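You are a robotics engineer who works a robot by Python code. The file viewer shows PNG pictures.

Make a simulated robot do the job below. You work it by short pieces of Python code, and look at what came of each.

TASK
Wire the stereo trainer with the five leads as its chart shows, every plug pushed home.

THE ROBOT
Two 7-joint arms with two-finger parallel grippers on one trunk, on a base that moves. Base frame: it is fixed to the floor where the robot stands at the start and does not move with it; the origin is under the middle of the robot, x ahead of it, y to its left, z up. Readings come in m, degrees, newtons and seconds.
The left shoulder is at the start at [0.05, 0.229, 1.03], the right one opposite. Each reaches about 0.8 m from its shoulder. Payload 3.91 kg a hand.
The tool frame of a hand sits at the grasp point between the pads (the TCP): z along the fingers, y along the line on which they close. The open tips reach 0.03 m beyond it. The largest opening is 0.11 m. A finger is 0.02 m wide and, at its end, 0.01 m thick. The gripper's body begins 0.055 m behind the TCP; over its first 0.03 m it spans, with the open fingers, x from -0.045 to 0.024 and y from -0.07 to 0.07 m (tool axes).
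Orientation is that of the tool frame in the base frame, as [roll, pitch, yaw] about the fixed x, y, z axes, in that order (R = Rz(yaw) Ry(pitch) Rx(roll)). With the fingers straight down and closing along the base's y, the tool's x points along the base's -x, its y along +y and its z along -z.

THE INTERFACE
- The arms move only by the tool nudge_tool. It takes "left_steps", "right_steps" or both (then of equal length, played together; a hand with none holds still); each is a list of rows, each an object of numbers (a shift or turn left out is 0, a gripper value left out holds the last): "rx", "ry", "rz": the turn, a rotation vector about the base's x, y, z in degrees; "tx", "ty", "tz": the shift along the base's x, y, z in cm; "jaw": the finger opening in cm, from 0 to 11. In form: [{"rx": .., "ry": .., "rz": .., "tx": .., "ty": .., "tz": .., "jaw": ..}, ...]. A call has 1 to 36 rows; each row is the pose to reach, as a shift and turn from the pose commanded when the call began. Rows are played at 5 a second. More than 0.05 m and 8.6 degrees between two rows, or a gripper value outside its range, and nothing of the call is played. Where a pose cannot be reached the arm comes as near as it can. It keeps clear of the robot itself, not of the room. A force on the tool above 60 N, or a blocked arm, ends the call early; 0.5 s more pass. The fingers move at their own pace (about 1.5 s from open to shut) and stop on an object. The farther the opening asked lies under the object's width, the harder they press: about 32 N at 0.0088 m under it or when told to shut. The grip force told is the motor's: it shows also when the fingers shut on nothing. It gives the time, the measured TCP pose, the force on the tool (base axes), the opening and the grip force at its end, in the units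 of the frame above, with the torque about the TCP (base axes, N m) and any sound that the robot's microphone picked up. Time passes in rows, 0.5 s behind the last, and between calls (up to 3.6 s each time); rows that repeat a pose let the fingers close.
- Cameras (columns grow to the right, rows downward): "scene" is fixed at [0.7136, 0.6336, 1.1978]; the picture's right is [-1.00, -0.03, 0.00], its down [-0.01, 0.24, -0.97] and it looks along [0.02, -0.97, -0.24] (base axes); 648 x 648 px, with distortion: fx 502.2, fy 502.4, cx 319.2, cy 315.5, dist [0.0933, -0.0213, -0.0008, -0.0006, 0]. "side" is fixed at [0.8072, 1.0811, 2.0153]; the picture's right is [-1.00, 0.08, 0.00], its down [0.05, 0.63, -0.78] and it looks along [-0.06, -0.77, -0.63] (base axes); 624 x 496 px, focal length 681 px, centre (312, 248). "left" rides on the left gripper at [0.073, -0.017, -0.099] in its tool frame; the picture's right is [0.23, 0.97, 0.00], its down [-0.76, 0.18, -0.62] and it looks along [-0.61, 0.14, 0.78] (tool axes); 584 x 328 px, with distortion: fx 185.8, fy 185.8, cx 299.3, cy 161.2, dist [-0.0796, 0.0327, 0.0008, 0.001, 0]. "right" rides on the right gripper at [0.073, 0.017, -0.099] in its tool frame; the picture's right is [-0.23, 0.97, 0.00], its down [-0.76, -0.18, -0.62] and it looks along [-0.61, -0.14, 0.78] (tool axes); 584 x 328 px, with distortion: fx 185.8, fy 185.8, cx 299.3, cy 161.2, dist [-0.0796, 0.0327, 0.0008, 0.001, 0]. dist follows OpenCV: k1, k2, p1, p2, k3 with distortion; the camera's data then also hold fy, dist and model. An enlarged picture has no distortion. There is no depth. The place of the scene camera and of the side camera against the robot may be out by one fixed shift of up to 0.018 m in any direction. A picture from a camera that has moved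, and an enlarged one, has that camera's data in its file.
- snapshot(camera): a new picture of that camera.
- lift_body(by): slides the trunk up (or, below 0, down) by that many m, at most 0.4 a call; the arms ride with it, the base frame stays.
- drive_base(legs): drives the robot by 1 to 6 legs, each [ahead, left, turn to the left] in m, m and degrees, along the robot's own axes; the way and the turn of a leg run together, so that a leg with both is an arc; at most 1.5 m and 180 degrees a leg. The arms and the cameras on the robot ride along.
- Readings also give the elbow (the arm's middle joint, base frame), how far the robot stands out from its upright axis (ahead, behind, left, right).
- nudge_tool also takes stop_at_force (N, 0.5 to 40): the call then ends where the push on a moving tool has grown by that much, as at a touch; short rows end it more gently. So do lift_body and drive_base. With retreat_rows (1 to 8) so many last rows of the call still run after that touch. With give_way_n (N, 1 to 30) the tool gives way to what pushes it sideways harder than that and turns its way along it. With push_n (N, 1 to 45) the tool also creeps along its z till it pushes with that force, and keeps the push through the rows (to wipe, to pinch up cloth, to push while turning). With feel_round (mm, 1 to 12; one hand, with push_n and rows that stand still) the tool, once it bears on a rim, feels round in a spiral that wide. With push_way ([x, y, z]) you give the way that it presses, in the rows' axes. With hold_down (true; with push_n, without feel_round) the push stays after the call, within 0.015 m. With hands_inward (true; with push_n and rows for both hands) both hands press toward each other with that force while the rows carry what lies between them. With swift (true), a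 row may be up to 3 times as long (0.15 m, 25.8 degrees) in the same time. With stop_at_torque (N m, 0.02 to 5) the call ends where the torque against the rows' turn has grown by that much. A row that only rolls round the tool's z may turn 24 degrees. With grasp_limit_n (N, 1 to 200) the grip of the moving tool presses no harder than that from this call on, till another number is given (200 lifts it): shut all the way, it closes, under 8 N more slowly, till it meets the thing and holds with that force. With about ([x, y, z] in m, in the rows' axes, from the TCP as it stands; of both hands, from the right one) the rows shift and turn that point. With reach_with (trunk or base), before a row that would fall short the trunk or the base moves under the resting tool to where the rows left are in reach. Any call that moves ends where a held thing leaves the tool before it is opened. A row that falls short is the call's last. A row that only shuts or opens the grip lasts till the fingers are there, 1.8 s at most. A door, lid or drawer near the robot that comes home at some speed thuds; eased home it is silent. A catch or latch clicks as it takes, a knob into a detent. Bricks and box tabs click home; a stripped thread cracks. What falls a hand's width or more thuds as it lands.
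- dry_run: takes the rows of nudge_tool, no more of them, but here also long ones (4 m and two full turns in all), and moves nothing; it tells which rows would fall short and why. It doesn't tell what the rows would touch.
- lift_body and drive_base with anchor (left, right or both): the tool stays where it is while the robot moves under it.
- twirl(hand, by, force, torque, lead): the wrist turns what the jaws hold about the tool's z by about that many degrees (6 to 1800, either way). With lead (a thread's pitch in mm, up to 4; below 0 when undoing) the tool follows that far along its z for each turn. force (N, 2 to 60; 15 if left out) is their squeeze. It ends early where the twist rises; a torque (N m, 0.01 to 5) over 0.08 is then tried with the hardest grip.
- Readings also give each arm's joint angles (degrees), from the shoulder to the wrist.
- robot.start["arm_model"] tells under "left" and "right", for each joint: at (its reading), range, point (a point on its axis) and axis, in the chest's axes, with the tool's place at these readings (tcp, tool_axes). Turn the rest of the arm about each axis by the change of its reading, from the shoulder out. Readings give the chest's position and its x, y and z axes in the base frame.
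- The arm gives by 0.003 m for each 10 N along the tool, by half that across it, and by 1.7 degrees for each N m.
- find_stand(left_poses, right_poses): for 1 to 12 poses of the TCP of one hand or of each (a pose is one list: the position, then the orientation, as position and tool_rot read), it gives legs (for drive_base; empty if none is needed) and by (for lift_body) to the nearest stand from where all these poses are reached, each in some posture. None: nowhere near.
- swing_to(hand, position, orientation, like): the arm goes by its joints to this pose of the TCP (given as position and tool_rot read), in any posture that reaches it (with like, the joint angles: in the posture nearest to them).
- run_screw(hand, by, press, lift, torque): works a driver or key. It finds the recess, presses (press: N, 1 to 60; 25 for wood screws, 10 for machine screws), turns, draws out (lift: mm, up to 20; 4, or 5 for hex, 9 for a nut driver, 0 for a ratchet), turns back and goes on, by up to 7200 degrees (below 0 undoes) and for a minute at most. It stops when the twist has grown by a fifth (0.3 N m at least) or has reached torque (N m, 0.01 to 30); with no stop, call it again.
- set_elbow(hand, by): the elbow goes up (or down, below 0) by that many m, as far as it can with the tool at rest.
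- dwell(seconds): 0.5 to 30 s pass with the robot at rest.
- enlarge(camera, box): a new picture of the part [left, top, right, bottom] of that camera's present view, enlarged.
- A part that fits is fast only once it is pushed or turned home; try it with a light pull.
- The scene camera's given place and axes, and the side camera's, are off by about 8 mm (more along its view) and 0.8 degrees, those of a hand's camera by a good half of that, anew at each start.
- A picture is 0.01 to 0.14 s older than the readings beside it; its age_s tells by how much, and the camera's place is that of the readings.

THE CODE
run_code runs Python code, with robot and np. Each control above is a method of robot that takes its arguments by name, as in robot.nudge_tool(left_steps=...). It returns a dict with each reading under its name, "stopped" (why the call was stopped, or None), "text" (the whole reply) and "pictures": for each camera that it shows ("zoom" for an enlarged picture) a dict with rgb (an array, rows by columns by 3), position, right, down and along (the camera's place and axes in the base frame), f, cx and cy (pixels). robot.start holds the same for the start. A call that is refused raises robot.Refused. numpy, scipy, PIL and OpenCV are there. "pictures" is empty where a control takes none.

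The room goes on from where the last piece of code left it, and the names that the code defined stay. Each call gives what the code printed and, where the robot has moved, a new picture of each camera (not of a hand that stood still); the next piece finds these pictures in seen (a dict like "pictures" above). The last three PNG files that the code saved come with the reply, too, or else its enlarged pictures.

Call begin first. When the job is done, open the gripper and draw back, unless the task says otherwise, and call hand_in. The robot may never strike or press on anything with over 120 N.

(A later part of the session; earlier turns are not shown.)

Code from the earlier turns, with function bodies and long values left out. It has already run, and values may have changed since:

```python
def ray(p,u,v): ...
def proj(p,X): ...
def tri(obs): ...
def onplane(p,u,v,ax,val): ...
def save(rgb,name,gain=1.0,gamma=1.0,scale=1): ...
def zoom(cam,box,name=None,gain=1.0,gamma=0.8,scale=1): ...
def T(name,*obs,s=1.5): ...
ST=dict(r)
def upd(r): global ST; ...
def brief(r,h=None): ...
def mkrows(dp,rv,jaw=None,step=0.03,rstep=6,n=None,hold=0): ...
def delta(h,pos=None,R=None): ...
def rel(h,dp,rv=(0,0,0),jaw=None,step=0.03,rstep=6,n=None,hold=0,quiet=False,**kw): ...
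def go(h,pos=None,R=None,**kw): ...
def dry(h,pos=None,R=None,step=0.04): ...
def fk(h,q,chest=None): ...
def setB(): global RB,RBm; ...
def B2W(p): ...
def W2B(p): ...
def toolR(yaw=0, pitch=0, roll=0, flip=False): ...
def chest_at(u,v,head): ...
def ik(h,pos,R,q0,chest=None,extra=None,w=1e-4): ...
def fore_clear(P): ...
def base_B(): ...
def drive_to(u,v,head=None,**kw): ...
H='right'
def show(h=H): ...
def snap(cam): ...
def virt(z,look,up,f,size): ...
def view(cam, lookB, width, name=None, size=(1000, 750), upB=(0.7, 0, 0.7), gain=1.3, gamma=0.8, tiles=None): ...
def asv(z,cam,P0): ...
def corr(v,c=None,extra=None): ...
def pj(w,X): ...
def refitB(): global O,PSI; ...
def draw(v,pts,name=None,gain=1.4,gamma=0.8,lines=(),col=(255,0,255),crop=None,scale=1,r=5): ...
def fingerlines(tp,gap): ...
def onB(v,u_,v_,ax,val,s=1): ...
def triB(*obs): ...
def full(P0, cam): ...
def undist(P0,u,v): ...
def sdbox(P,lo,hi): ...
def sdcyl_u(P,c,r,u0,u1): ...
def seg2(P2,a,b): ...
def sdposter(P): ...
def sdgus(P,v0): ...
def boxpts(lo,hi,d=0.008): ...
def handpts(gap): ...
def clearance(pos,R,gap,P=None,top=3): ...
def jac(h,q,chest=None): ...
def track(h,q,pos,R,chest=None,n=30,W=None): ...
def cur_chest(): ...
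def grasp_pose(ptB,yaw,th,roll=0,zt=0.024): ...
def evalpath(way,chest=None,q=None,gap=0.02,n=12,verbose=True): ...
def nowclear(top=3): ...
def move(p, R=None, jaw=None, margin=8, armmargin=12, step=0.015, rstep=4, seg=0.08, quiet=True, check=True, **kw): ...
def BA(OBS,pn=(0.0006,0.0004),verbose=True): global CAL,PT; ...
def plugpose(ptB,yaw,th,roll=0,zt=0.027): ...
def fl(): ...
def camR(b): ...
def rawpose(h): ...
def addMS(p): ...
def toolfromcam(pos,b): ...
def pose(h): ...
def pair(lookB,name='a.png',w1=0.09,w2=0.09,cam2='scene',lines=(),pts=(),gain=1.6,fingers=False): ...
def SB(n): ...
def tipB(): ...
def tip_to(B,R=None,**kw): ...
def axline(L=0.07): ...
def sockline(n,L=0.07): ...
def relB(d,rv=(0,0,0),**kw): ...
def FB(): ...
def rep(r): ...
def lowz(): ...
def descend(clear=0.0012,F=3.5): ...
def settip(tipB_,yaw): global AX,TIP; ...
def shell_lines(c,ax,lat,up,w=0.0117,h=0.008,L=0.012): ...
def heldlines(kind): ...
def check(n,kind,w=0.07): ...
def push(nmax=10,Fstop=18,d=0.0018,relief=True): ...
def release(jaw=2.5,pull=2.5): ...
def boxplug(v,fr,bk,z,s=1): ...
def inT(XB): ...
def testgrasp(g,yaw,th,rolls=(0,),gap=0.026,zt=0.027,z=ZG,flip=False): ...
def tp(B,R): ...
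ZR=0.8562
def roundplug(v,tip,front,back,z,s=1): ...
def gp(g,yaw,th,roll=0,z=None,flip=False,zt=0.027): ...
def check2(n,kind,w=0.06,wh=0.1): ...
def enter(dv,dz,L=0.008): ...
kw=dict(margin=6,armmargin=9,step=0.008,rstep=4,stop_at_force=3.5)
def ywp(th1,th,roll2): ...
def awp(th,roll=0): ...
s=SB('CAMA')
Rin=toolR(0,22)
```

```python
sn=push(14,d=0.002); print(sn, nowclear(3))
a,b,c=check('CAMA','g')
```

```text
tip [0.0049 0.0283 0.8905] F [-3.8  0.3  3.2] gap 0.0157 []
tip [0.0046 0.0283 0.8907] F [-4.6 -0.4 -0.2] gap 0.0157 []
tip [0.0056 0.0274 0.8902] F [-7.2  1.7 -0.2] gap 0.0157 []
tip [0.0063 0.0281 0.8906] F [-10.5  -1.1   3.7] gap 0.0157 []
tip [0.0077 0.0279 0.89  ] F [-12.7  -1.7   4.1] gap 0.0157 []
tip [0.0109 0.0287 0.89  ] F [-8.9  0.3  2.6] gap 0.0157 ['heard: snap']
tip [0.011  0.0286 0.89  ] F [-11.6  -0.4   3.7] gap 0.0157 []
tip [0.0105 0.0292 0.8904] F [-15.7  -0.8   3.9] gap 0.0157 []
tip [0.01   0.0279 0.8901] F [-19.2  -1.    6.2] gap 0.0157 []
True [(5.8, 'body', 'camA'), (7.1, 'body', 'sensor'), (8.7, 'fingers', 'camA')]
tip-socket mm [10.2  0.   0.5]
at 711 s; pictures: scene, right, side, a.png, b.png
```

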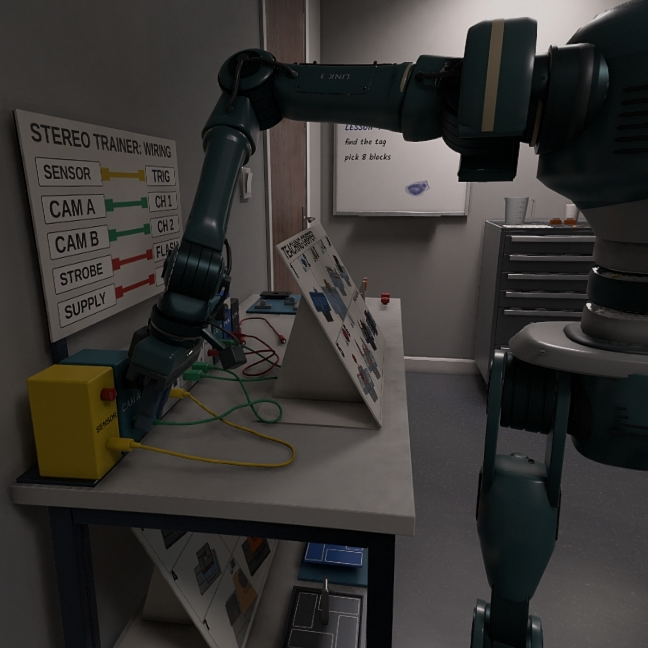

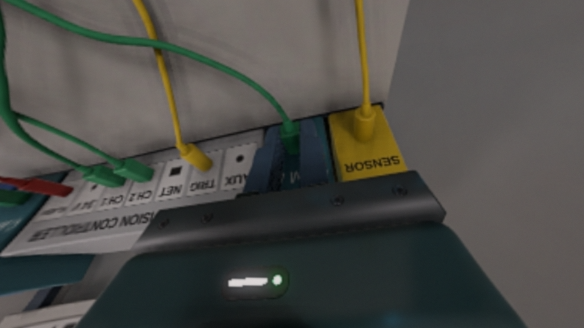

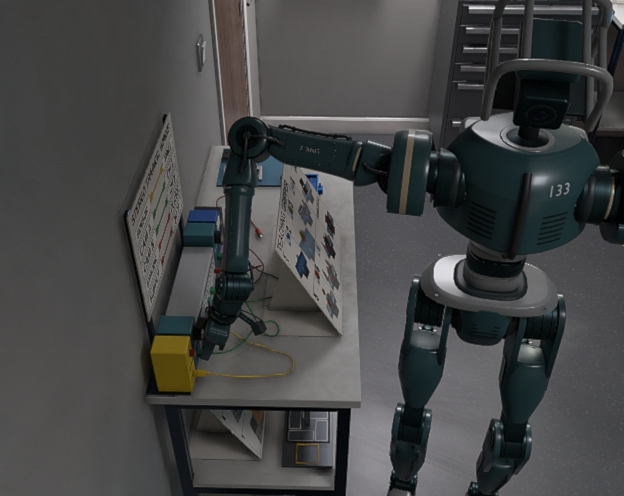

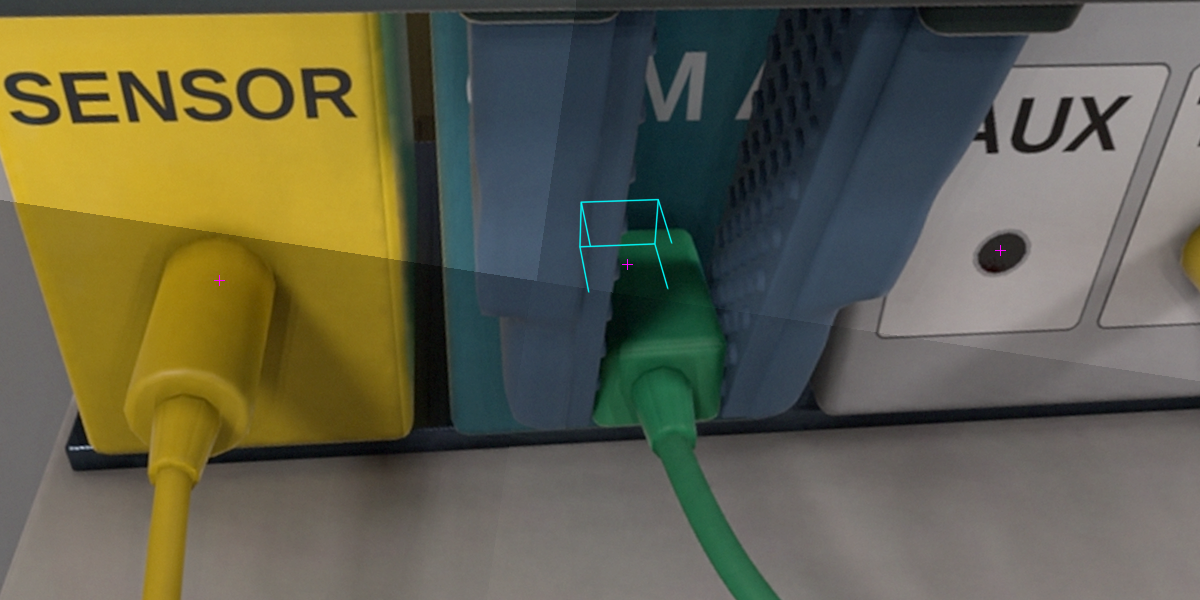

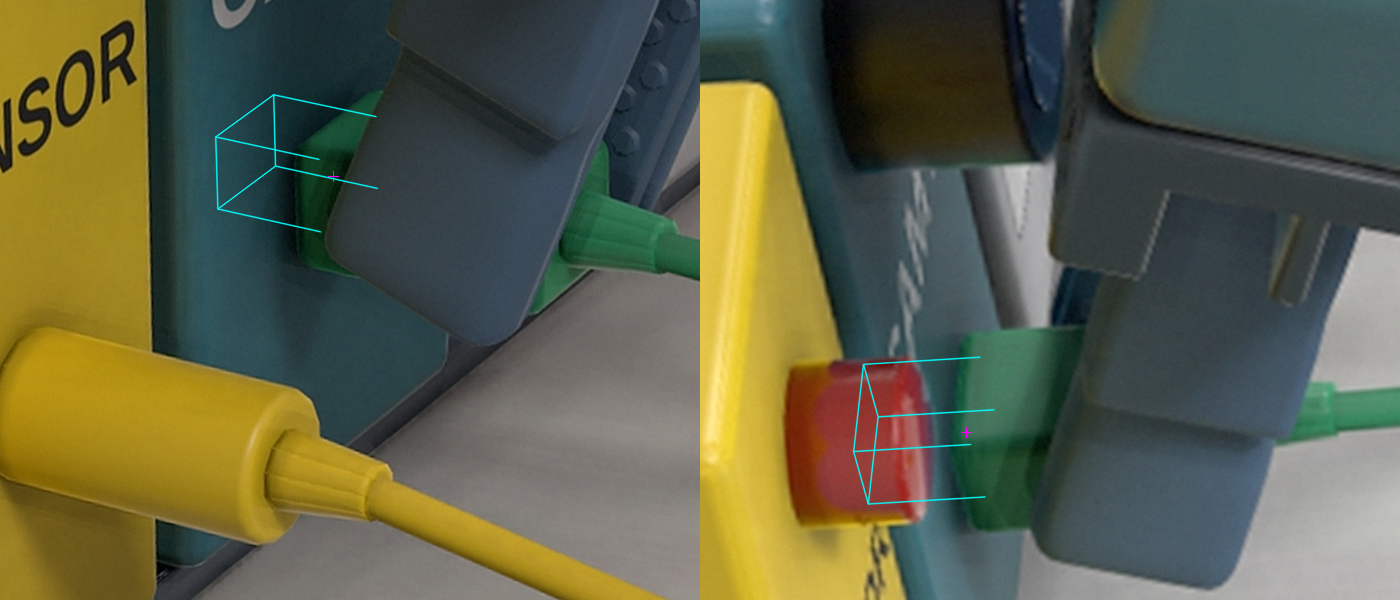

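```python
release(2.6)
p,R=pose(H); move(p+RBm@[-0.014,0,0.018],R,margin=0,step=0.006,stop_at_force=4)
p,R=pose(H); move(p+RBm@[-0.012,0,0.04],R,margin=5,step=0.01,stop_at_force=4)
move(B2W([-0.06,0.03,1.06]),toolR(0,5),margin=8)
move(B2W([-0.055,0.03,1.14]),toolR(-60,0),margin=8)
b=view('scene',[-0.08,-0.04,0.88],0.3,'b.png',size=(1100,800),upB=(0,0,1))
c=view('side',[-0.05,-0.48,0.86],0.3,'a.png',size=(1000,900),upB=(0,-1,0.5))
```

```text
tip [0.0104 0.0285 0.8893] F [-14.1   0.6   2.5] gap 0.0157 []
tip [0.0109 0.0281 0.8902] F [-2.5  1.7  0.2] gap 0.0157 []
tip [0.0105 0.0292 0.8906] F [2.3 0.8 1.5] gap 0.0157 []
tip [0.0105 0.0293 0.8906] F [4.5 1.2 0.5] gap 0.0157 []
moved under pull mm 0.5
tip [0.0105 0.0293 0.8906] F [3.1 0.8 0.8] gap 0.0157 []
tip [0.0096 0.0287 0.8901] F [-0.2 -0.9  0. ] gap 0.026 []
at [-0.0444  0.0288  0.933 ] err mm [-0.5  0.2  0.4] deg [-0.  -0.1  0. ] q [30.0, 103.3, -77.7, 110.4, -125.6, 47.1, -66.8] F [0.1, -0.2, 0.2] gap 0.026 [(17.0, 'fingers', 'camA'), (25.1, 'fingers', 'sensor')]
at [-0.0553  0.0277  0.9733] err mm [ 1.1 -1.1  0.3] deg [0. 0. 0.] q [33.4, 109.2, -75.9, 116.9, -121.4, 51.1, -69.5] F [0.5, -0.7, 0.1] gap 0.026 [(16.9, 'fingers', 'camA'), (35.6, 'fingers', 'ctrl')]
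at [-0.0615  0.0276  1.0586] err mm [-1.5 -2.4 -1.4] deg [-0.2 -0.2 -0.1] q [38.7, 118.5, -66.7, 112.3, -82.6, 59.4, -101.1] F [0.7, 0.2, -0.6] gap 0.026 [(66.1, 'fingers', 'camA'), (67.9, 'fingers', 'sensor')]
at [-0.0538  0.0308  1.1399] err mm [ 1.2  0.8 -0.1] deg [ 0.2 -0.3 -0.1] q [38.3, 123.6, -55.9, 106.9, -68.0, 71.6, -51.2] F [0.1, 0.2, 0.1] gap 0.026 [(75.8, 'body', 'chart'), (96.7, 'wrist', 'chart')]
at 727 s; pictures: scene, right, side, b.png, a.png
```

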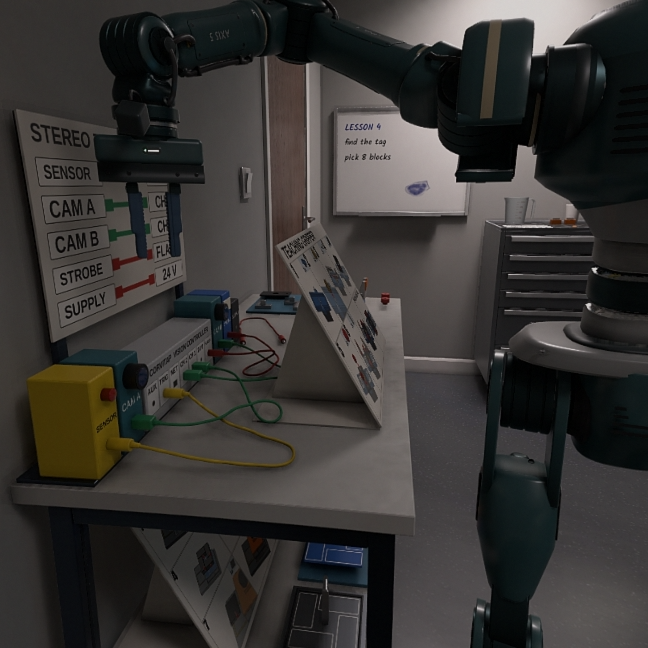

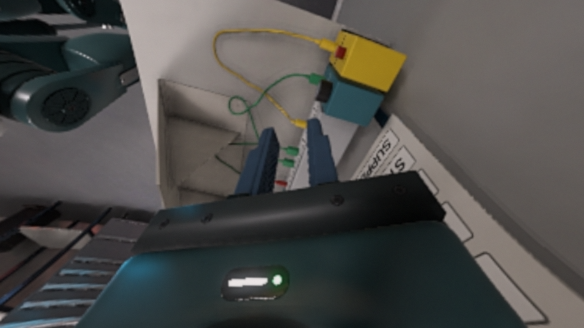

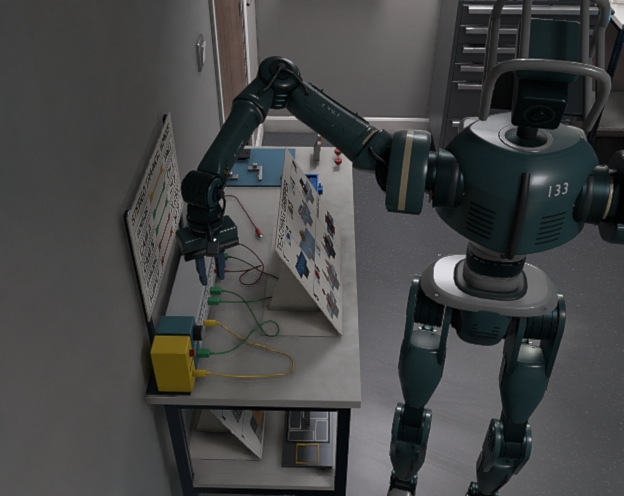

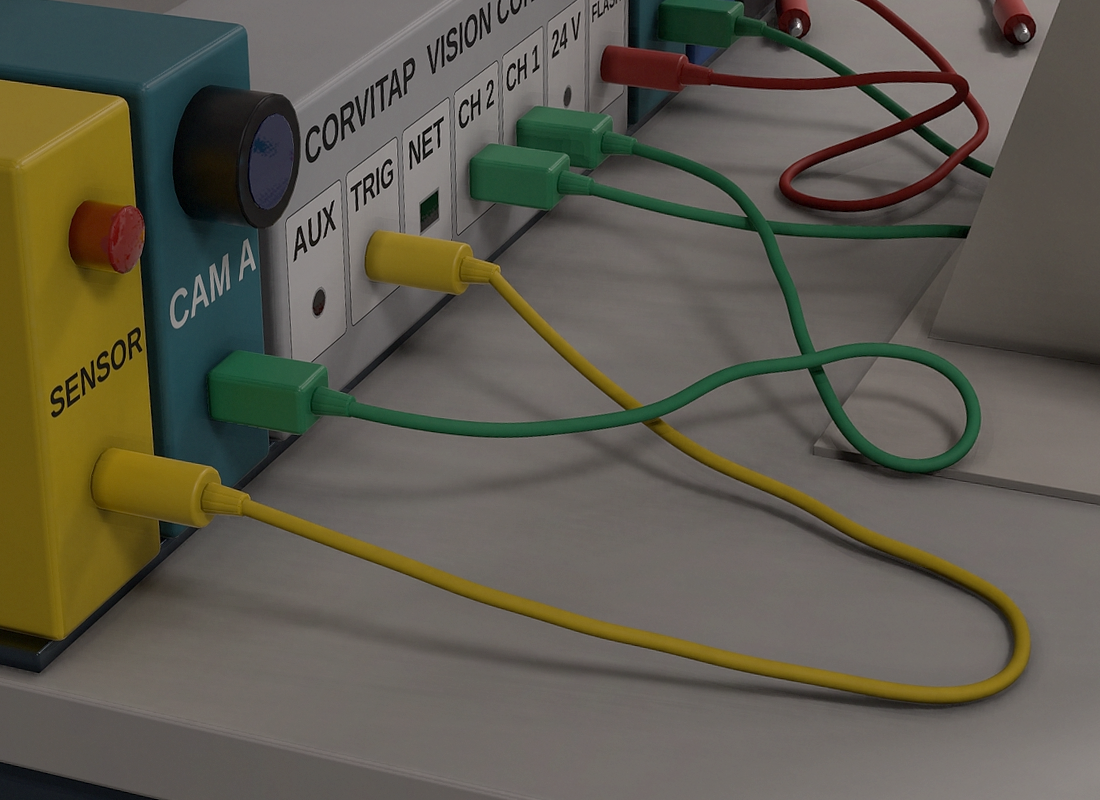

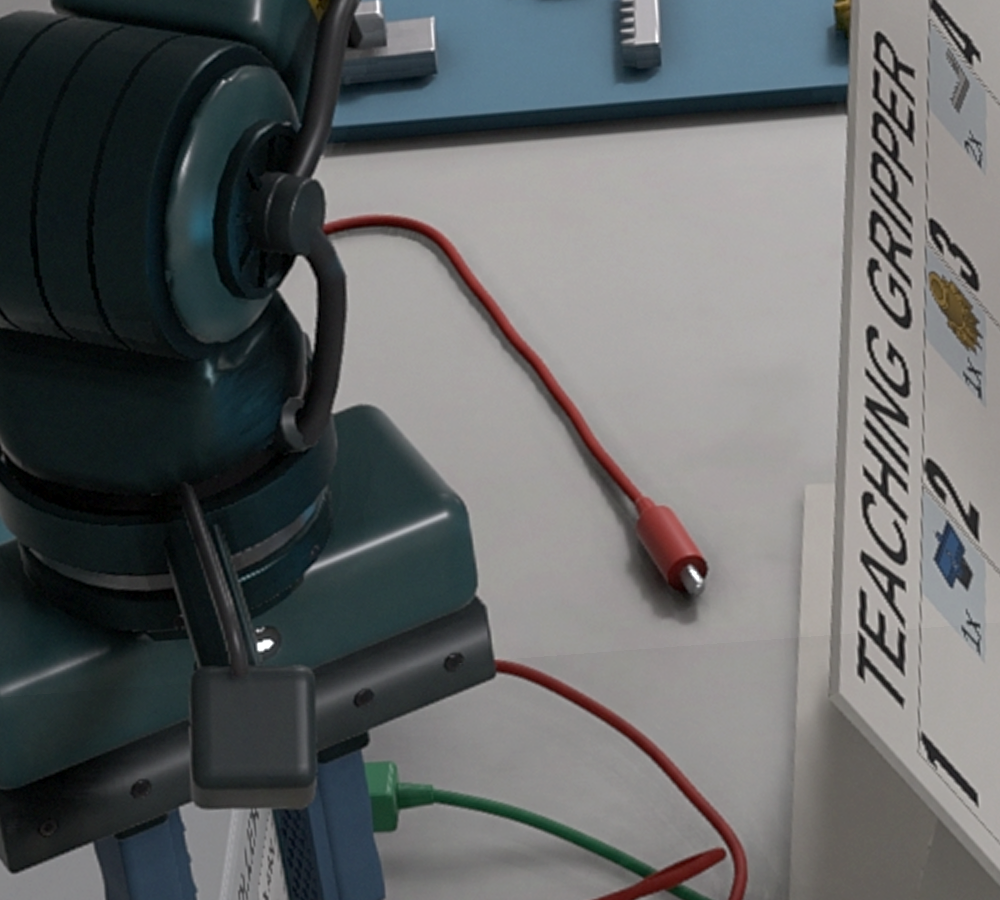

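```python
drive_to(-0.664,-0.525)
show(); print(nowclear(3))
move(B2W([-0.075,-0.47,1.06]),toolR(115,10,flip=True),margin=8,jaw=5)
a=view('right',[-0.06,-0.47,0.856],0.28,'a.png',size=(1100,900),upB=(1,0,0))
c=view('side',[-0.05,-0.48,0.86],0.3,'b.png',size=(1000,900),upB=(0,-1,0.5))
```

```text
base [-0.665 -0.524 80.237] stopped None
tcpB [-0.0554 -0.3833  1.1409] elbB [-0.182 -0.644  1.416] wristB [-0.059 -0.384  1.329] poster clear 0.226 chestB [-0.664 -0.521  1.285]
[(77.3, 'body', 'chart'), (88.4, 'fingers', 'poster'), (92.8, 'body', 'poster')]
at [-0.0753 -0.4722  1.0603] err mm [-0.3 -2.2  0.3] deg [-0.   0.   0.2] q [50.5, 132.6, -86.8, 113.1, -62.9, 51.4, -65.3] F [0.3, 0.2, -0.6] gap 0.0501 [(38.2, 'body', 'poster'), (58.8, 'fingers', 'poster')]
at 733 s; pictures: scene, right, left, side, a.png, b.png
```

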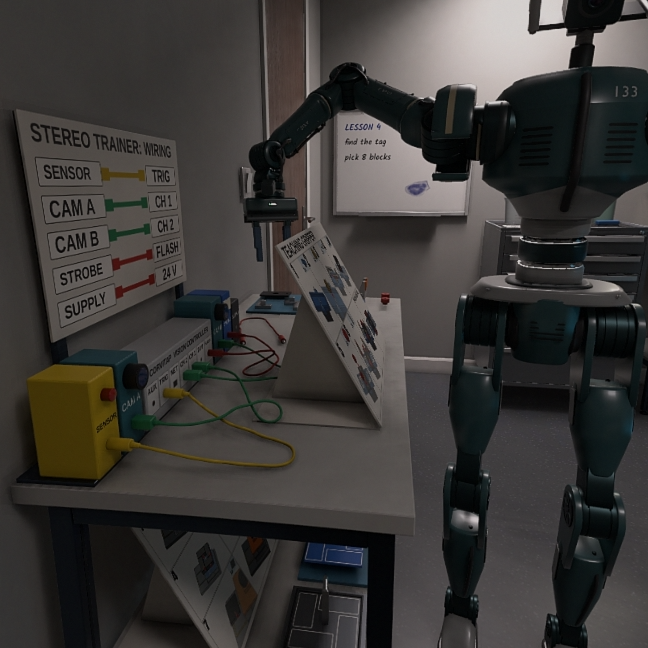

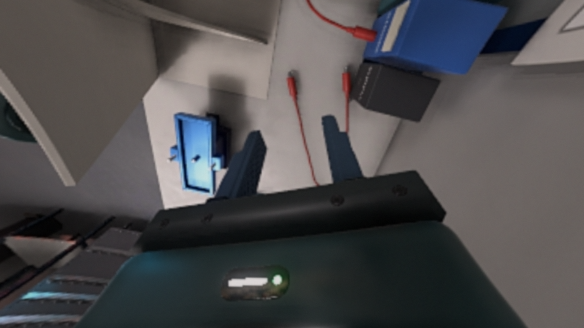

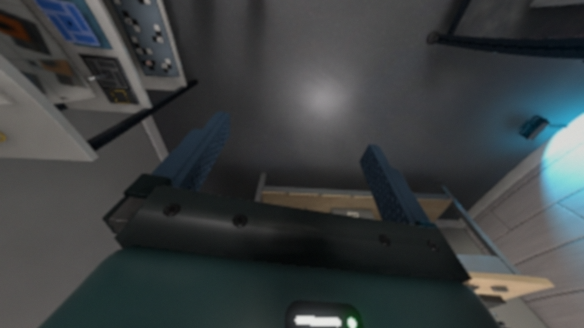

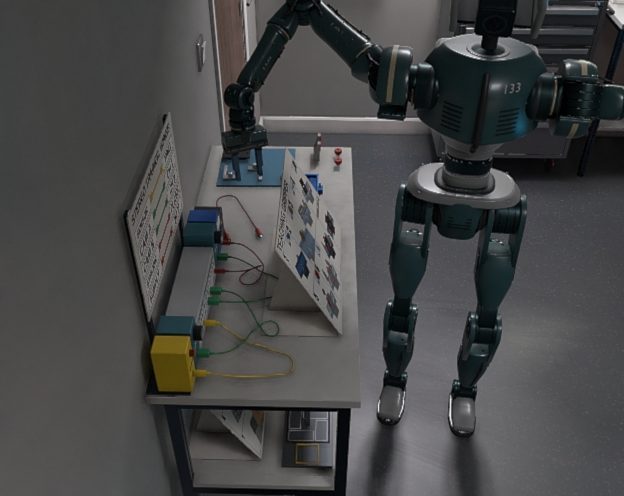

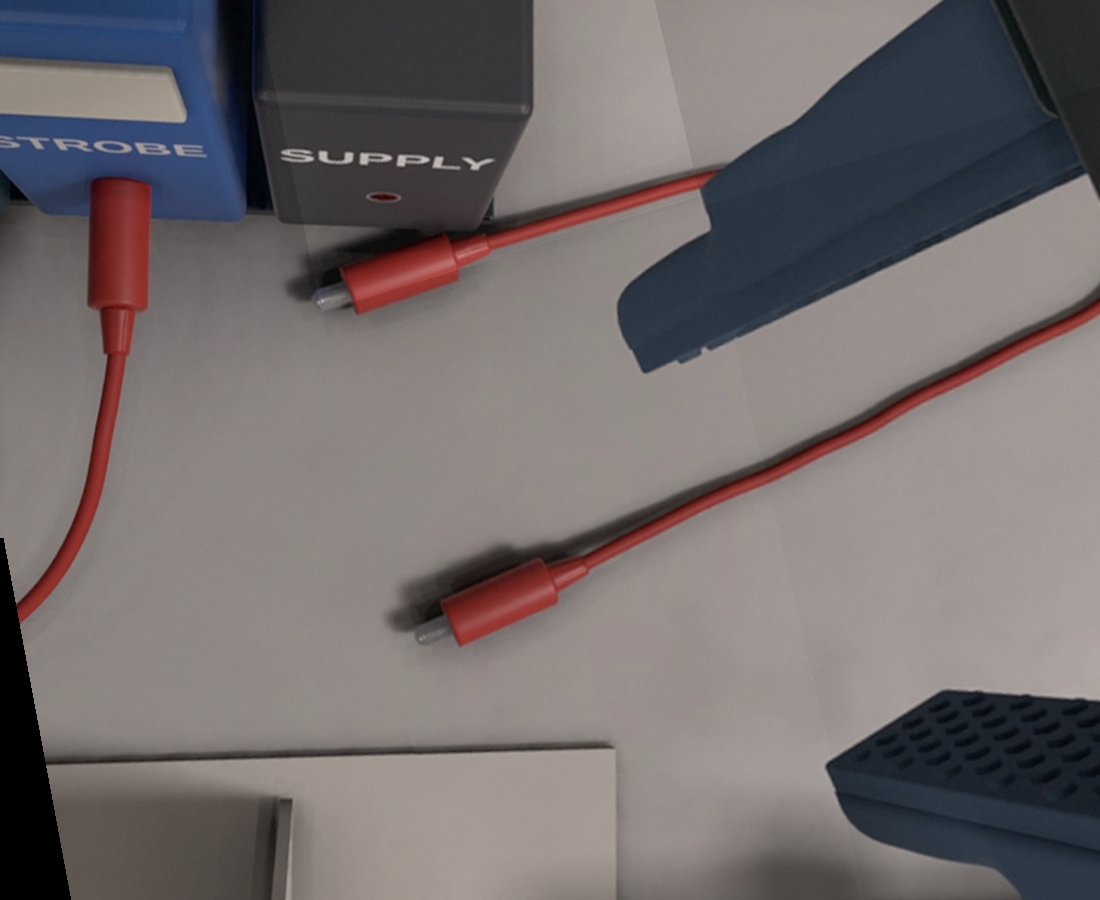

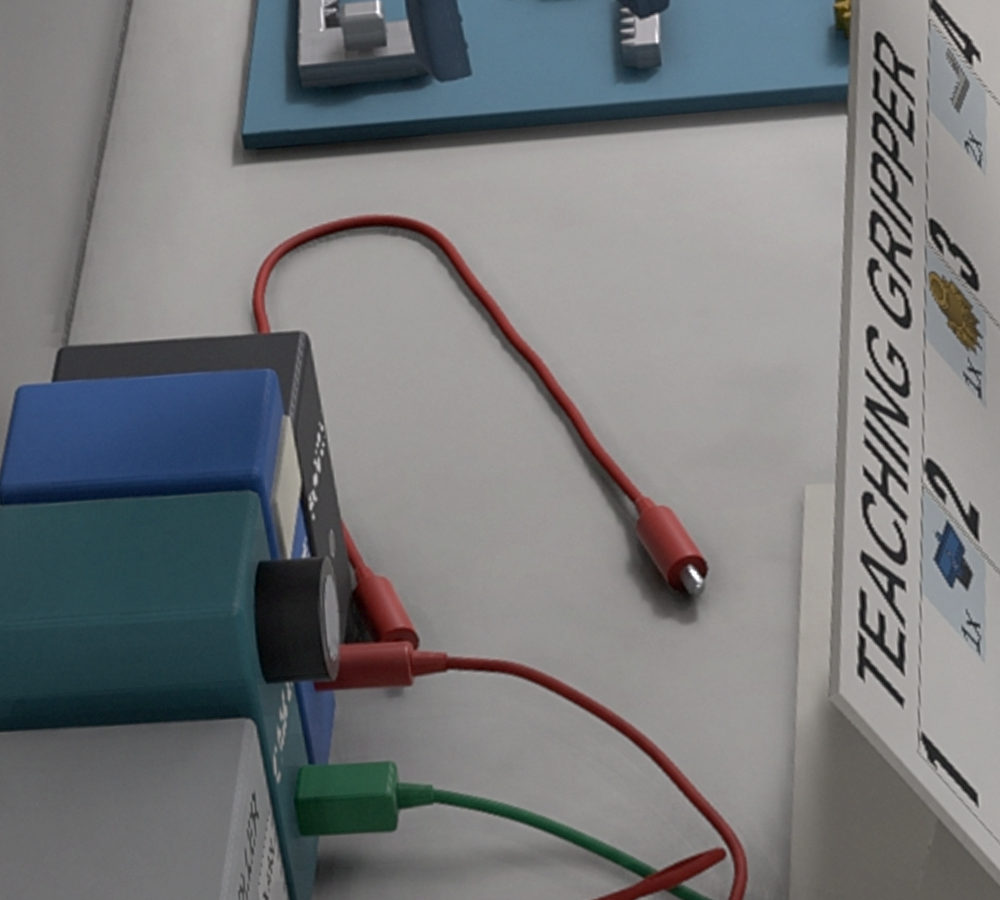

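```python
TR,FR,dR,yR=roundplug(a,(415,637),(452,623),(549,582),ZR)
gR=FR-dR*0.0175
testgrasp(gR,yR,15,rolls=(0,),z=ZR,flip=True,gap=0.024)
s=SB('V24')
evalpath([('ab',gp(gR,yR,15,z=0.91,flip=True)),('gr',gp(gR,yR,15,z=ZR,flip=True)),('up',gp([-0.08,-0.55,0],yR,15,z=1.08,flip=True)),('turn',gp([-0.06,-0.45,0],40,15,z=1.08,flip=True)),('over',gp([-0.04,s[1],0],0,15,z=1.0,flip=True)),('pre',gp(s+[-0.034,0,0],0,15,flip=True)),('in',gp(s+[-0.018,0,0],0,15,flip=True))])
```

```text
tip [-0.1039 -0.4327  0.8562] front [-0.1005 -0.442   0.8562] back [-0.0904 -0.467   0.8562] pin 0.0099 body 0.0269 yaw 111.5
111.51200252426344 15 0 err 0.000 [  58.  110. -119.  101.  -60.   22.  -70.] [(32.5, 'body', 'supply'), (39.1, 'body', 'parts'), (52.7, 'forearm', 'poster')]
   ab       err 0.000 [  55.  119. -108.  108.  -64.   30.  -66.] elb [-0.17 -0.67  1.35] [(35.7, 'body', 'poster')] [(57.3, 'forearm', 'poster')]
   gr       err 0.000 [  59.  110. -119.  101.  -60.   22.  -70.] elb [-0.15 -0.64  1.32] [(32.5, 'body', 'supply')] [(52.7, 'forearm', 'poster')]
   up       err 0.000 [ 45. 147. -93. 110. -40.  52. -91.] elb [-0.28 -0.72  1.46] [(42.0, 'body', 'supply')] [(63.0, 'forearm', 'poster')]
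   turn     err 0.000 [  9. 147. -73. 123. -28.  18. -11.] elb [-0.25 -0.58  1.53] [(45.5, 'body', 'poster')] [(132.2, 'forearm', 'wall')]
   over     err 0.000 [-46. 147. -22.  92. -33.  26.  70.] elb [-0.22 -0.35  1.45] [(41.5, 'body', 'poster')] [(76.7, 'forearm', 'poster')]
   pre      err 0.000 [-66. 137.  -6.  81. -55.  23.  87.] elb [-0.18 -0.34  1.36] [(27.6, 'forearm', 'poster')] [(27.6, 'forearm', 'poster')]
   in       err 0.007 [-66. 140. -10.  78. -55.  19.  79.] elb [-0.19 -0.33  1.36] [(18.4, 'body', 'camB')] [(29.7, 'forearm', 'poster')]
at 733 s; pictures: none, as the robot has not moved
```

```python
move(B2W([-0.065,-0.38,1.13]),toolR(115,5,flip=True),margin=8,jaw=2.6)
drive_to(-0.664,-0.65)
show()
r=upd(robot.set_elbow(hand=H,by=-0.06)); brief(r,H); show(); print(nowclear(3))
s=SB('V24')
q=evalpath([('ab',gp(gR,yR,15,z=0.91,flip=True)),('gr',gp(gR,yR,15,z=ZR,flip=True)),('up',gp([-0.09,-0.56,0],yR,5,z=1.2,flip=True)),('turn',gp([-0.07,-0.5,0],60,10,z=1.1,flip=True))])
evalpath([('turn',gp([-0.06,-0.37,0],60,10,z=1.1,flip=True)),('over',gp([-0.04,s[1],0],0,15,z=1.0,flip=True)),('pre',gp(s+[-0.034,0,0],0,15,flip=True)),('in',gp(s+[-0.018,0,0],0,15,flip=True))],chest_at(-0.664,-0.52,80.4),q)
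```

```text
at [-0.0622 -0.3794  1.1302] err mm [2.8 0.6 0.2] deg [-0.3  0.2  0.2] q [40.7, 123.6, -59.5, 107.5, -65.1, 67.8, -48.9] F [-0.1, -0.2, -0.4] gap 0.0261 [(79.3, 'body', 'chart'), (79.7, 'fingers', 'poster')]
base [-0.662 -0.651 80.537] stopped None
tcpB [-0.0629 -0.5056  1.1301] elbB [-0.181 -0.777  1.411] wristB [-0.056 -0.519  1.318] poster clear 0.241 chestB [-0.663 -0.649  1.285]
t 738.7 stopped: None
  right [0.8666, -0.4957, 1.1318] [-179.7, -4.8, 109.2] F [0.1, -0.4, -0.5] gap 0.0261 gf 0.1 q [63.6, 118.0, -69.1, 107.5, -75.6, 80.5, -44.3] elb [0.7304, -0.7727, 1.35]
  # stops so far: 1
tcpB [-0.0639 -0.5052  1.1317] elbB [-0.17  -0.796  1.348] wristB [-0.057 -0.519  1.32 ] poster clear 0.241 chestB [-0.664 -0.649  1.285]
[(80.3, 'fingers', 'poster'), (86.9, 'body', 'poster'), (102.9, 'body', 'wall')]
   ab       err 0.000 [ 60. 104. -99. 103. -79.  39. -41.] elb [-0.14 -0.74  1.31] [(37.7, 'body', 'poster')] [(59.9, 'forearm', 'poster')]
   gr       err 0.000 [  57.   96. -105.   96.  -76.   30.  -44.] elb [-0.13 -0.71  1.29] [(32.5, 'body', 'supply')] [(59.5, 'forearm', 'poster')]
   up       err 0.000 [ 63. 132. -56. 112. -65.  91. -45.] elb [-0.22 -0.84  1.38] [(38.8, 'body', 'poster')] [(61.6, 'forearm', 'poster')]
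   turn     err 0.000 [ 54. 125. -67. 116. -78.  65.  15.] elb [-0.19 -0.81  1.39] [(67.0, 'body', 'poster')] [(148.1, 'forearm', 'wall')]
   turn     err 0.000 [ 54. 124. -66. 113. -77.  66.  13.] elb [-0.19 -0.68  1.38] [(62.5, 'body', 'poster')] []
   over     err 0.000 [  44.   82.  -52.   92. -111.   83.   91.] elb [-0.12 -0.51  1.25] [(47.1, 'body', 'poster')] [(68.1, 'elbow', 'poster')]
   pre      err 0.000 [  37.   75.  -57.   83. -116.   69.   92.] elb [-0.13 -0.49  1.21] [(24.7, 'forearm', 'poster')] [(24.7, 'forearm', 'poster')]
   in       err 0.000 [  37.   74.  -57.   79. -115.   69.   89.] elb [-0.13 -0.49  1.21] [(18.4, 'body', 'camB')] [(25.9, 'forearm', 'poster')]
at 739 s; pictures: scene, right, left, side
```

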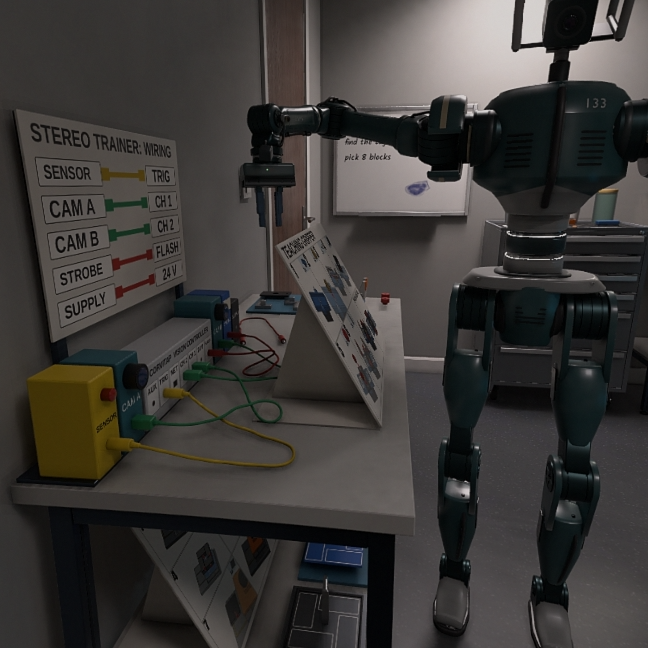

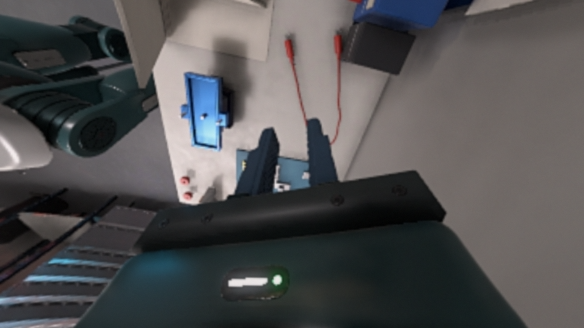

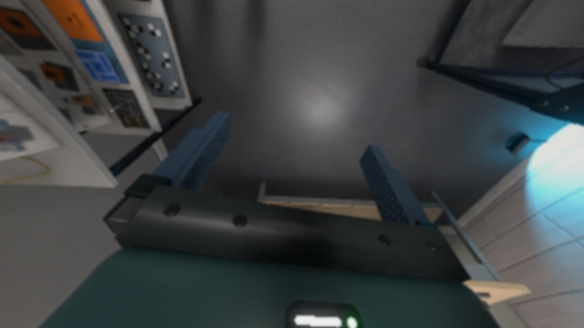

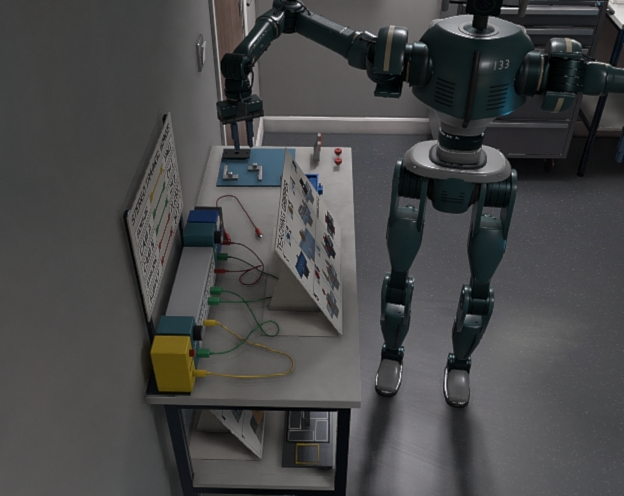

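```python
p,R=gp(gR,yR,15,z=ZR,flip=True)
move(p+RBm@[0.015,-0.02,0.11],R,margin=8,jaw=2.4)
move(p+[0,0,0.03],R,margin=8,step=0.01,stop_at_force=4)
a=view('right',[gR[0],gR[1],ZR],0.10,size=(900,900),upB=(1,0,0))
draw(a,[B2W(TR),B2W(FR)],'a.png',gain=1.4)
```

```text
at [-0.0774 -0.4846  0.9901] err mm [-0.8  0.2 -2.2] deg [-0.  -0.2 -0. ] q [62.3, 111.4, -93.8, 105.9, -75.9, 47.6, -44.9] F [-0.4, -0.7, 0.6] gap 0.0243 [(50.8, 'body', 'poster'), (61.5, 'fingers', 'supply')]
at [-0.0921 -0.4646  0.9145] err mm [-0.5  0.2  2.2] deg [-0.1  0.3 -0. ] q [57.7, 100.5, -100.7, 100.3, -78.0, 35.3, -41.6] F [0.0, -1.0, -0.2] gap 0.0243 [(35.1, 'body', 'supply'), (47.0, 'body', 'parts')]
at 746 s; pictures: scene, right, side, a.png
```

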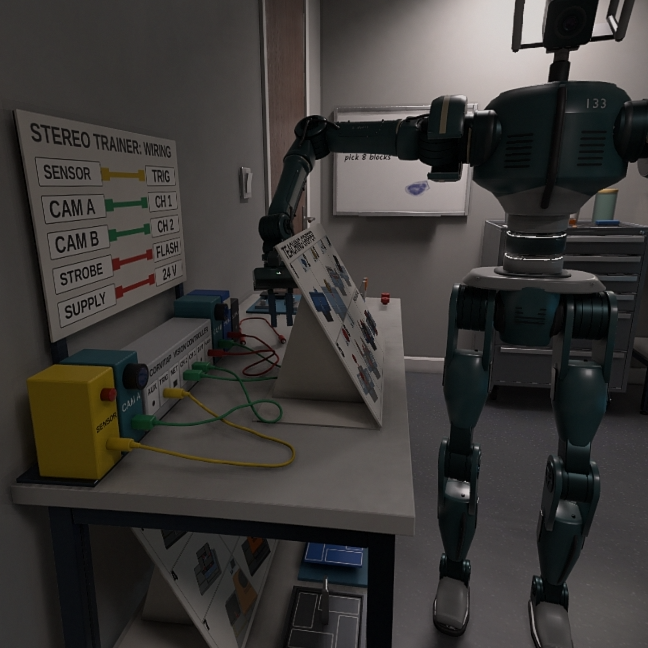

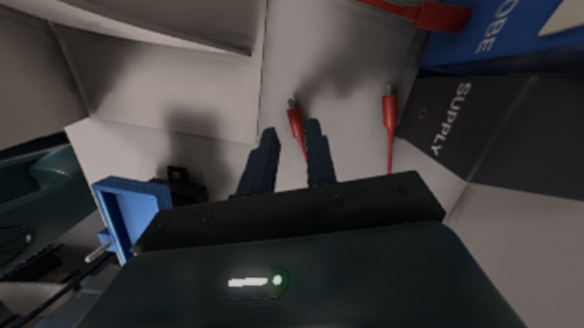

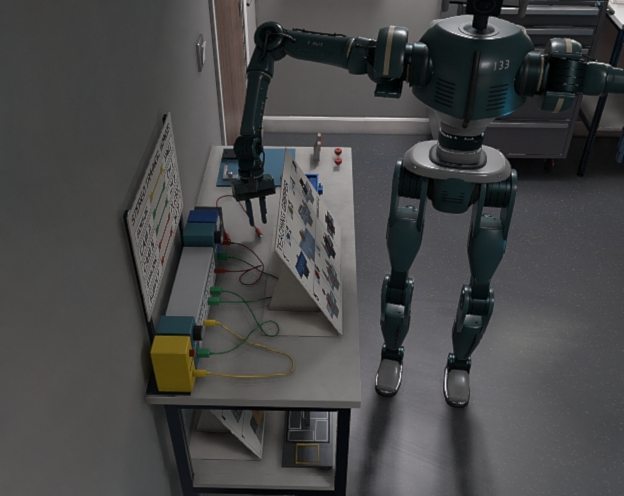

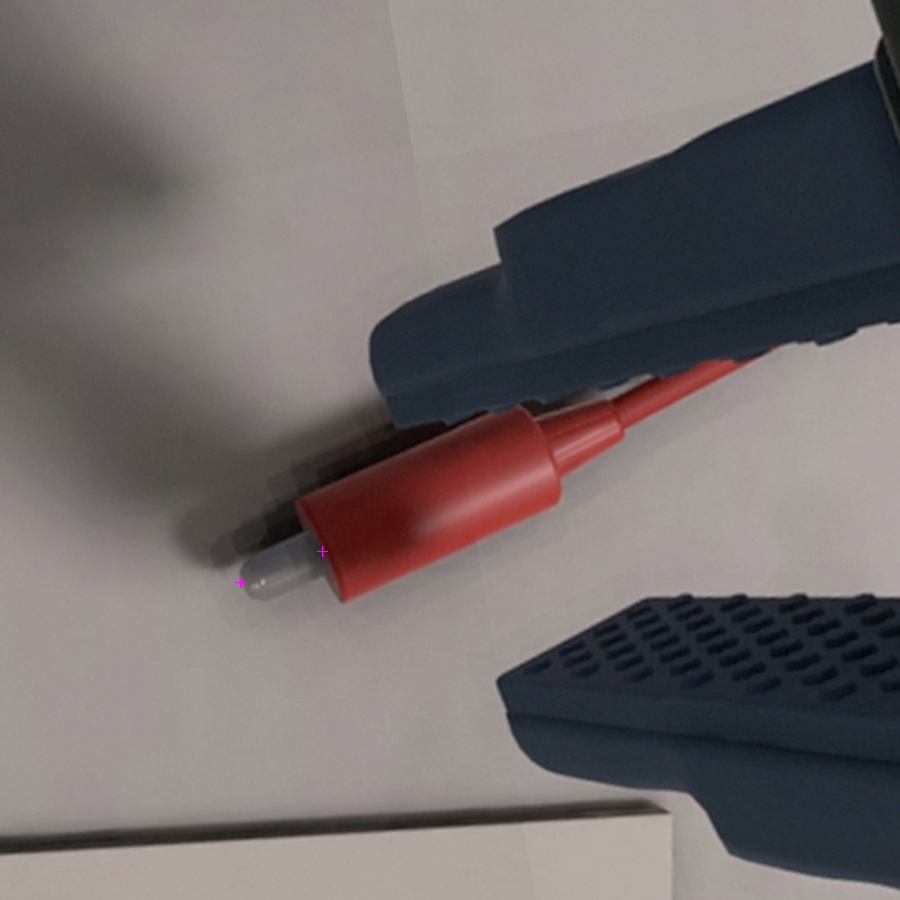

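```python
p,R=gp(gR,yR,15,z=ZR+0.007,flip=True)
move(p,R,margin=6,step=0.006,stop_at_force=4)
descend(0.0008)
if lowz()>0.8516: rel(H,[0,0,-(lowz()-0.8506)],n=2,hold=2,quiet=True)
print('grip point',W2B(pose(H)[0]+pose(H)[1].apply([0,0,0.027])),gR,lowz())
r=rel(H,[0,0,0],jaw=0,n=1,hold=3,quiet=True); print(ST[H+'_finger_gap'],FB(),lowz(),nowclear(2))
a=view('right',[gR[0],gR[1],ZR],0.08,size=(900,900),upB=(1,0,0))
draw(a,[B2W(TR),B2W(FR)],'a.png',gain=1.4)
b=view('scene',[gR[0],gR[1],0.865],0.07,'b.png',size=(800,700),upB=(0,0,1),gain=1.8)
```

```text
at [-0.0921 -0.4662  0.8894] err mm [-0.5 -1.4  0.2] deg [-0.1 -0.1 -0. ] q [55.8, 97.3, -102.9, 97.8, -78.0, 30.9, -41.7] F [1.2, -0.6, -0.6] gap 0.0243 [(33.6, 'body', 'supply'), (38.0, 'body', 'parts')]
t 748.7 stopped: stopped in row 3 (right hand): the force on the tool changed by as much as was asked; the commanded pose now lies on the row's line, as far along as the tool got
  right [0.8421, -0.4528, 0.8826] [-180.0, -14.8, 105.5] F [0.1, 1.0, 0.6] gap 0.0243 gf 0.0 q [55.2, 96.4, -103.4, 96.8, -77.3, 29.8, -42.3] elb [0.7864, -0.6889, 1.2883]
  # right joints allow a turn about the tool's z of: [210.0, -130.0]
  # stops so far: 1
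  # stopped in row 3 (right hand): the force on the tool changed by as much as was asked; the commanded pose now lies on the row's line, as far along as the tool got
low 0.8512 F [-0.   1.   0.6] tcp [-0.0917 -0.4645  0.8828] [(32.6, 'body', 'supply')]
grip point [-0.0943 -0.4581  0.8567] [-0.0941 -0.4583  0.8562] 0.8511899895017524
0.0116 [-0.2 -0.4  0.1] 0.8526221185607444 [(31.8, 'body', 'supply'), (39.7, 'body', 'parts')]
at 751 s; pictures: scene, right, side, a.png, b.png
```

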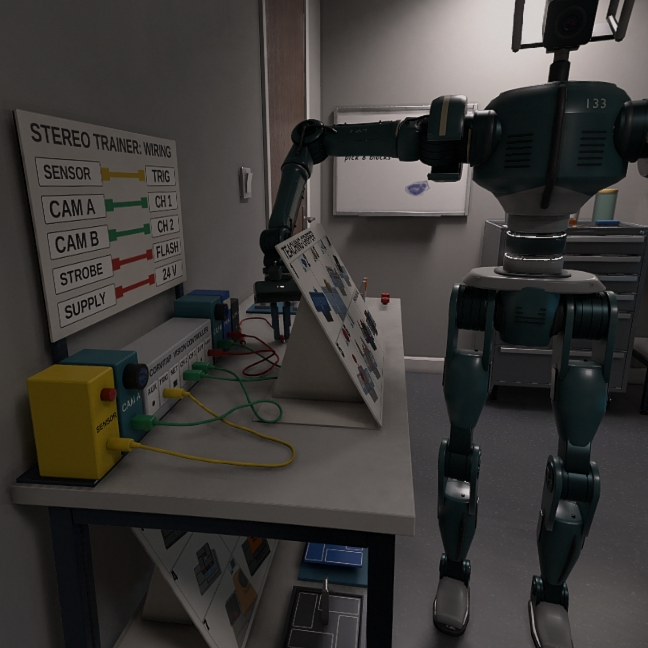

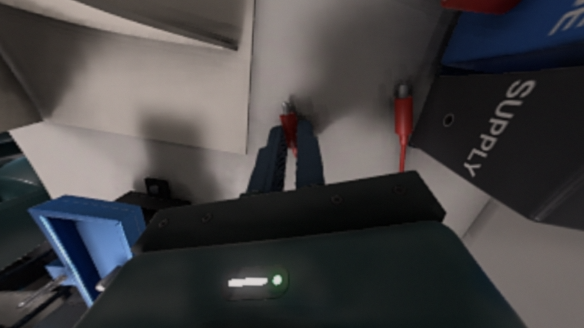

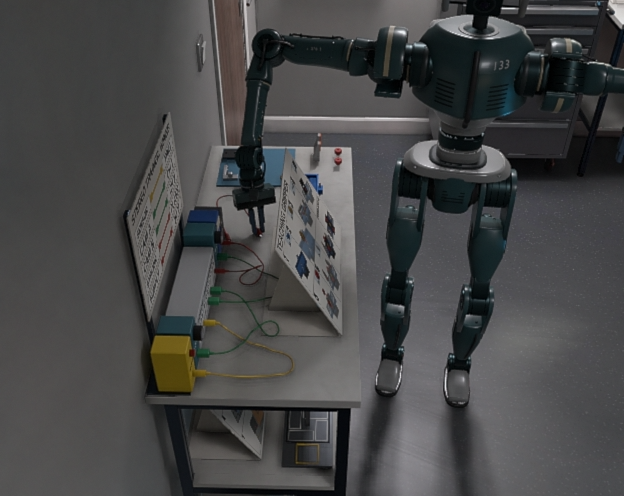

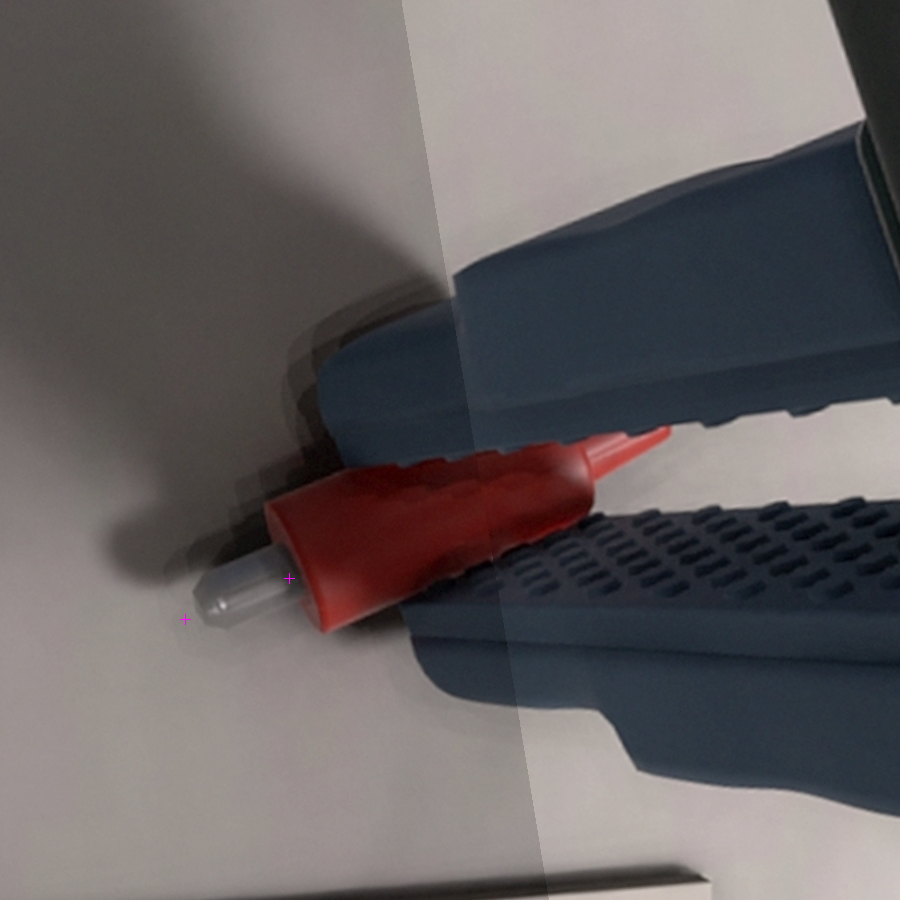

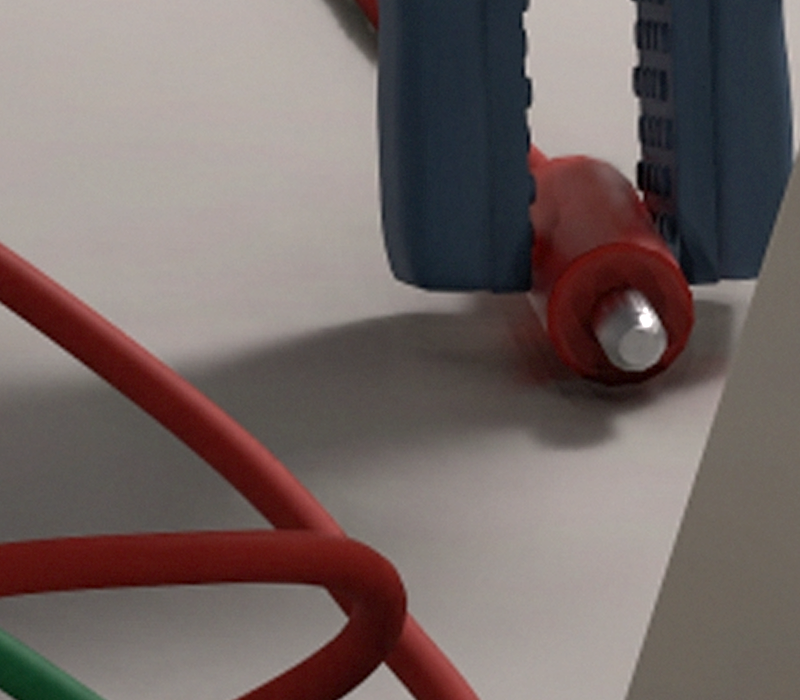

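```python
T1,e=triB((a,200,610),(b,639,347)); F1,e2=triB((a,296,568),(b,620,314)); print(T1,e,F1,e2)
p,R=pose(H); print('tip in tool',R.inv().apply(B2W(T1)-p),'front',R.inv().apply(B2W(F1)-p))
```

```text
[-0.1036 -0.4341  0.8572] [0.5, 0.5] [-0.1    -0.4426  0.8573] [0.5, 0.5]
tip in tool [ 0.0256 -0.0007  0.0347] front [ 0.0166 -0.0006  0.0323]
at 751 s; pictures: none, as the robot has not moved
```

```python
settip(T1,yR)
p,R=pose(H)
move(p+[0,0,0.03],R,margin=6,step=0.008,stop_at_force=4)
tip_to([-0.10,-0.50,1.05],toolR(yR,10,flip=True),step=0.012)
c=view('side',[-0.05,-0.52,0.92],0.45,'a.png',size=(1000,900),upB=(0,-1,0.5))
tip_to([-0.11,-0.55,1.15],toolR(yR,5,flip=True),step=0.01)
c=view('side',[-0.05,-0.52,0.95],0.45,'b.png',size=(1000,900),upB=(0,-1,0.5))
c=view('scene',[-0.05,-0.52,1.0],0.45,'c.png',size=(900,900),upB=(0,0,1))
```

```text
TIP [ 0.0256 -0.0007  0.0347]
pitch in hand 165.25107378739744
at [-0.0919 -0.4658  0.9149] err mm [-1.3 -0.7  0.7] deg [ 0.1 -0.  -0. ] q [56.2, 100.7, -99.6, 100.7, -78.9, 34.6, -40.8] F [-0.3, -0.1, 0.1] gap 0.0116 [(36.2, 'body', 'supply'), (46.6, 'body', 'parts')]
at [-0.0882 -0.5296  1.0791] err mm [ 0.3 -0.6 -0.6] deg [-0.   0.1 -0. ] q [60.4, 124.8, -80.4, 115.0, -73.5, 62.3, -44.1] F [-0.6, 0.2, -0.4] gap 0.0116 [(56.3, 'body', 'poster'), (74.6, 'fingers', 'poster')]
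at [-0.098  -0.5755  1.1829] err mm [1.5 1.1 0.6] deg [ 0.5 -0.  -0.1] q [60.4, 136.7, -64.8, 117.7, -65.7, 79.8, -47.0] F [-0.8, 0.2, -0.5] gap 0.0116 [(101.8, 'fingers', 'poster'), (138.0, 'body', 'wall')]
at 761 s; pictures: scene, right, side, a.png, b.png, c.png
```

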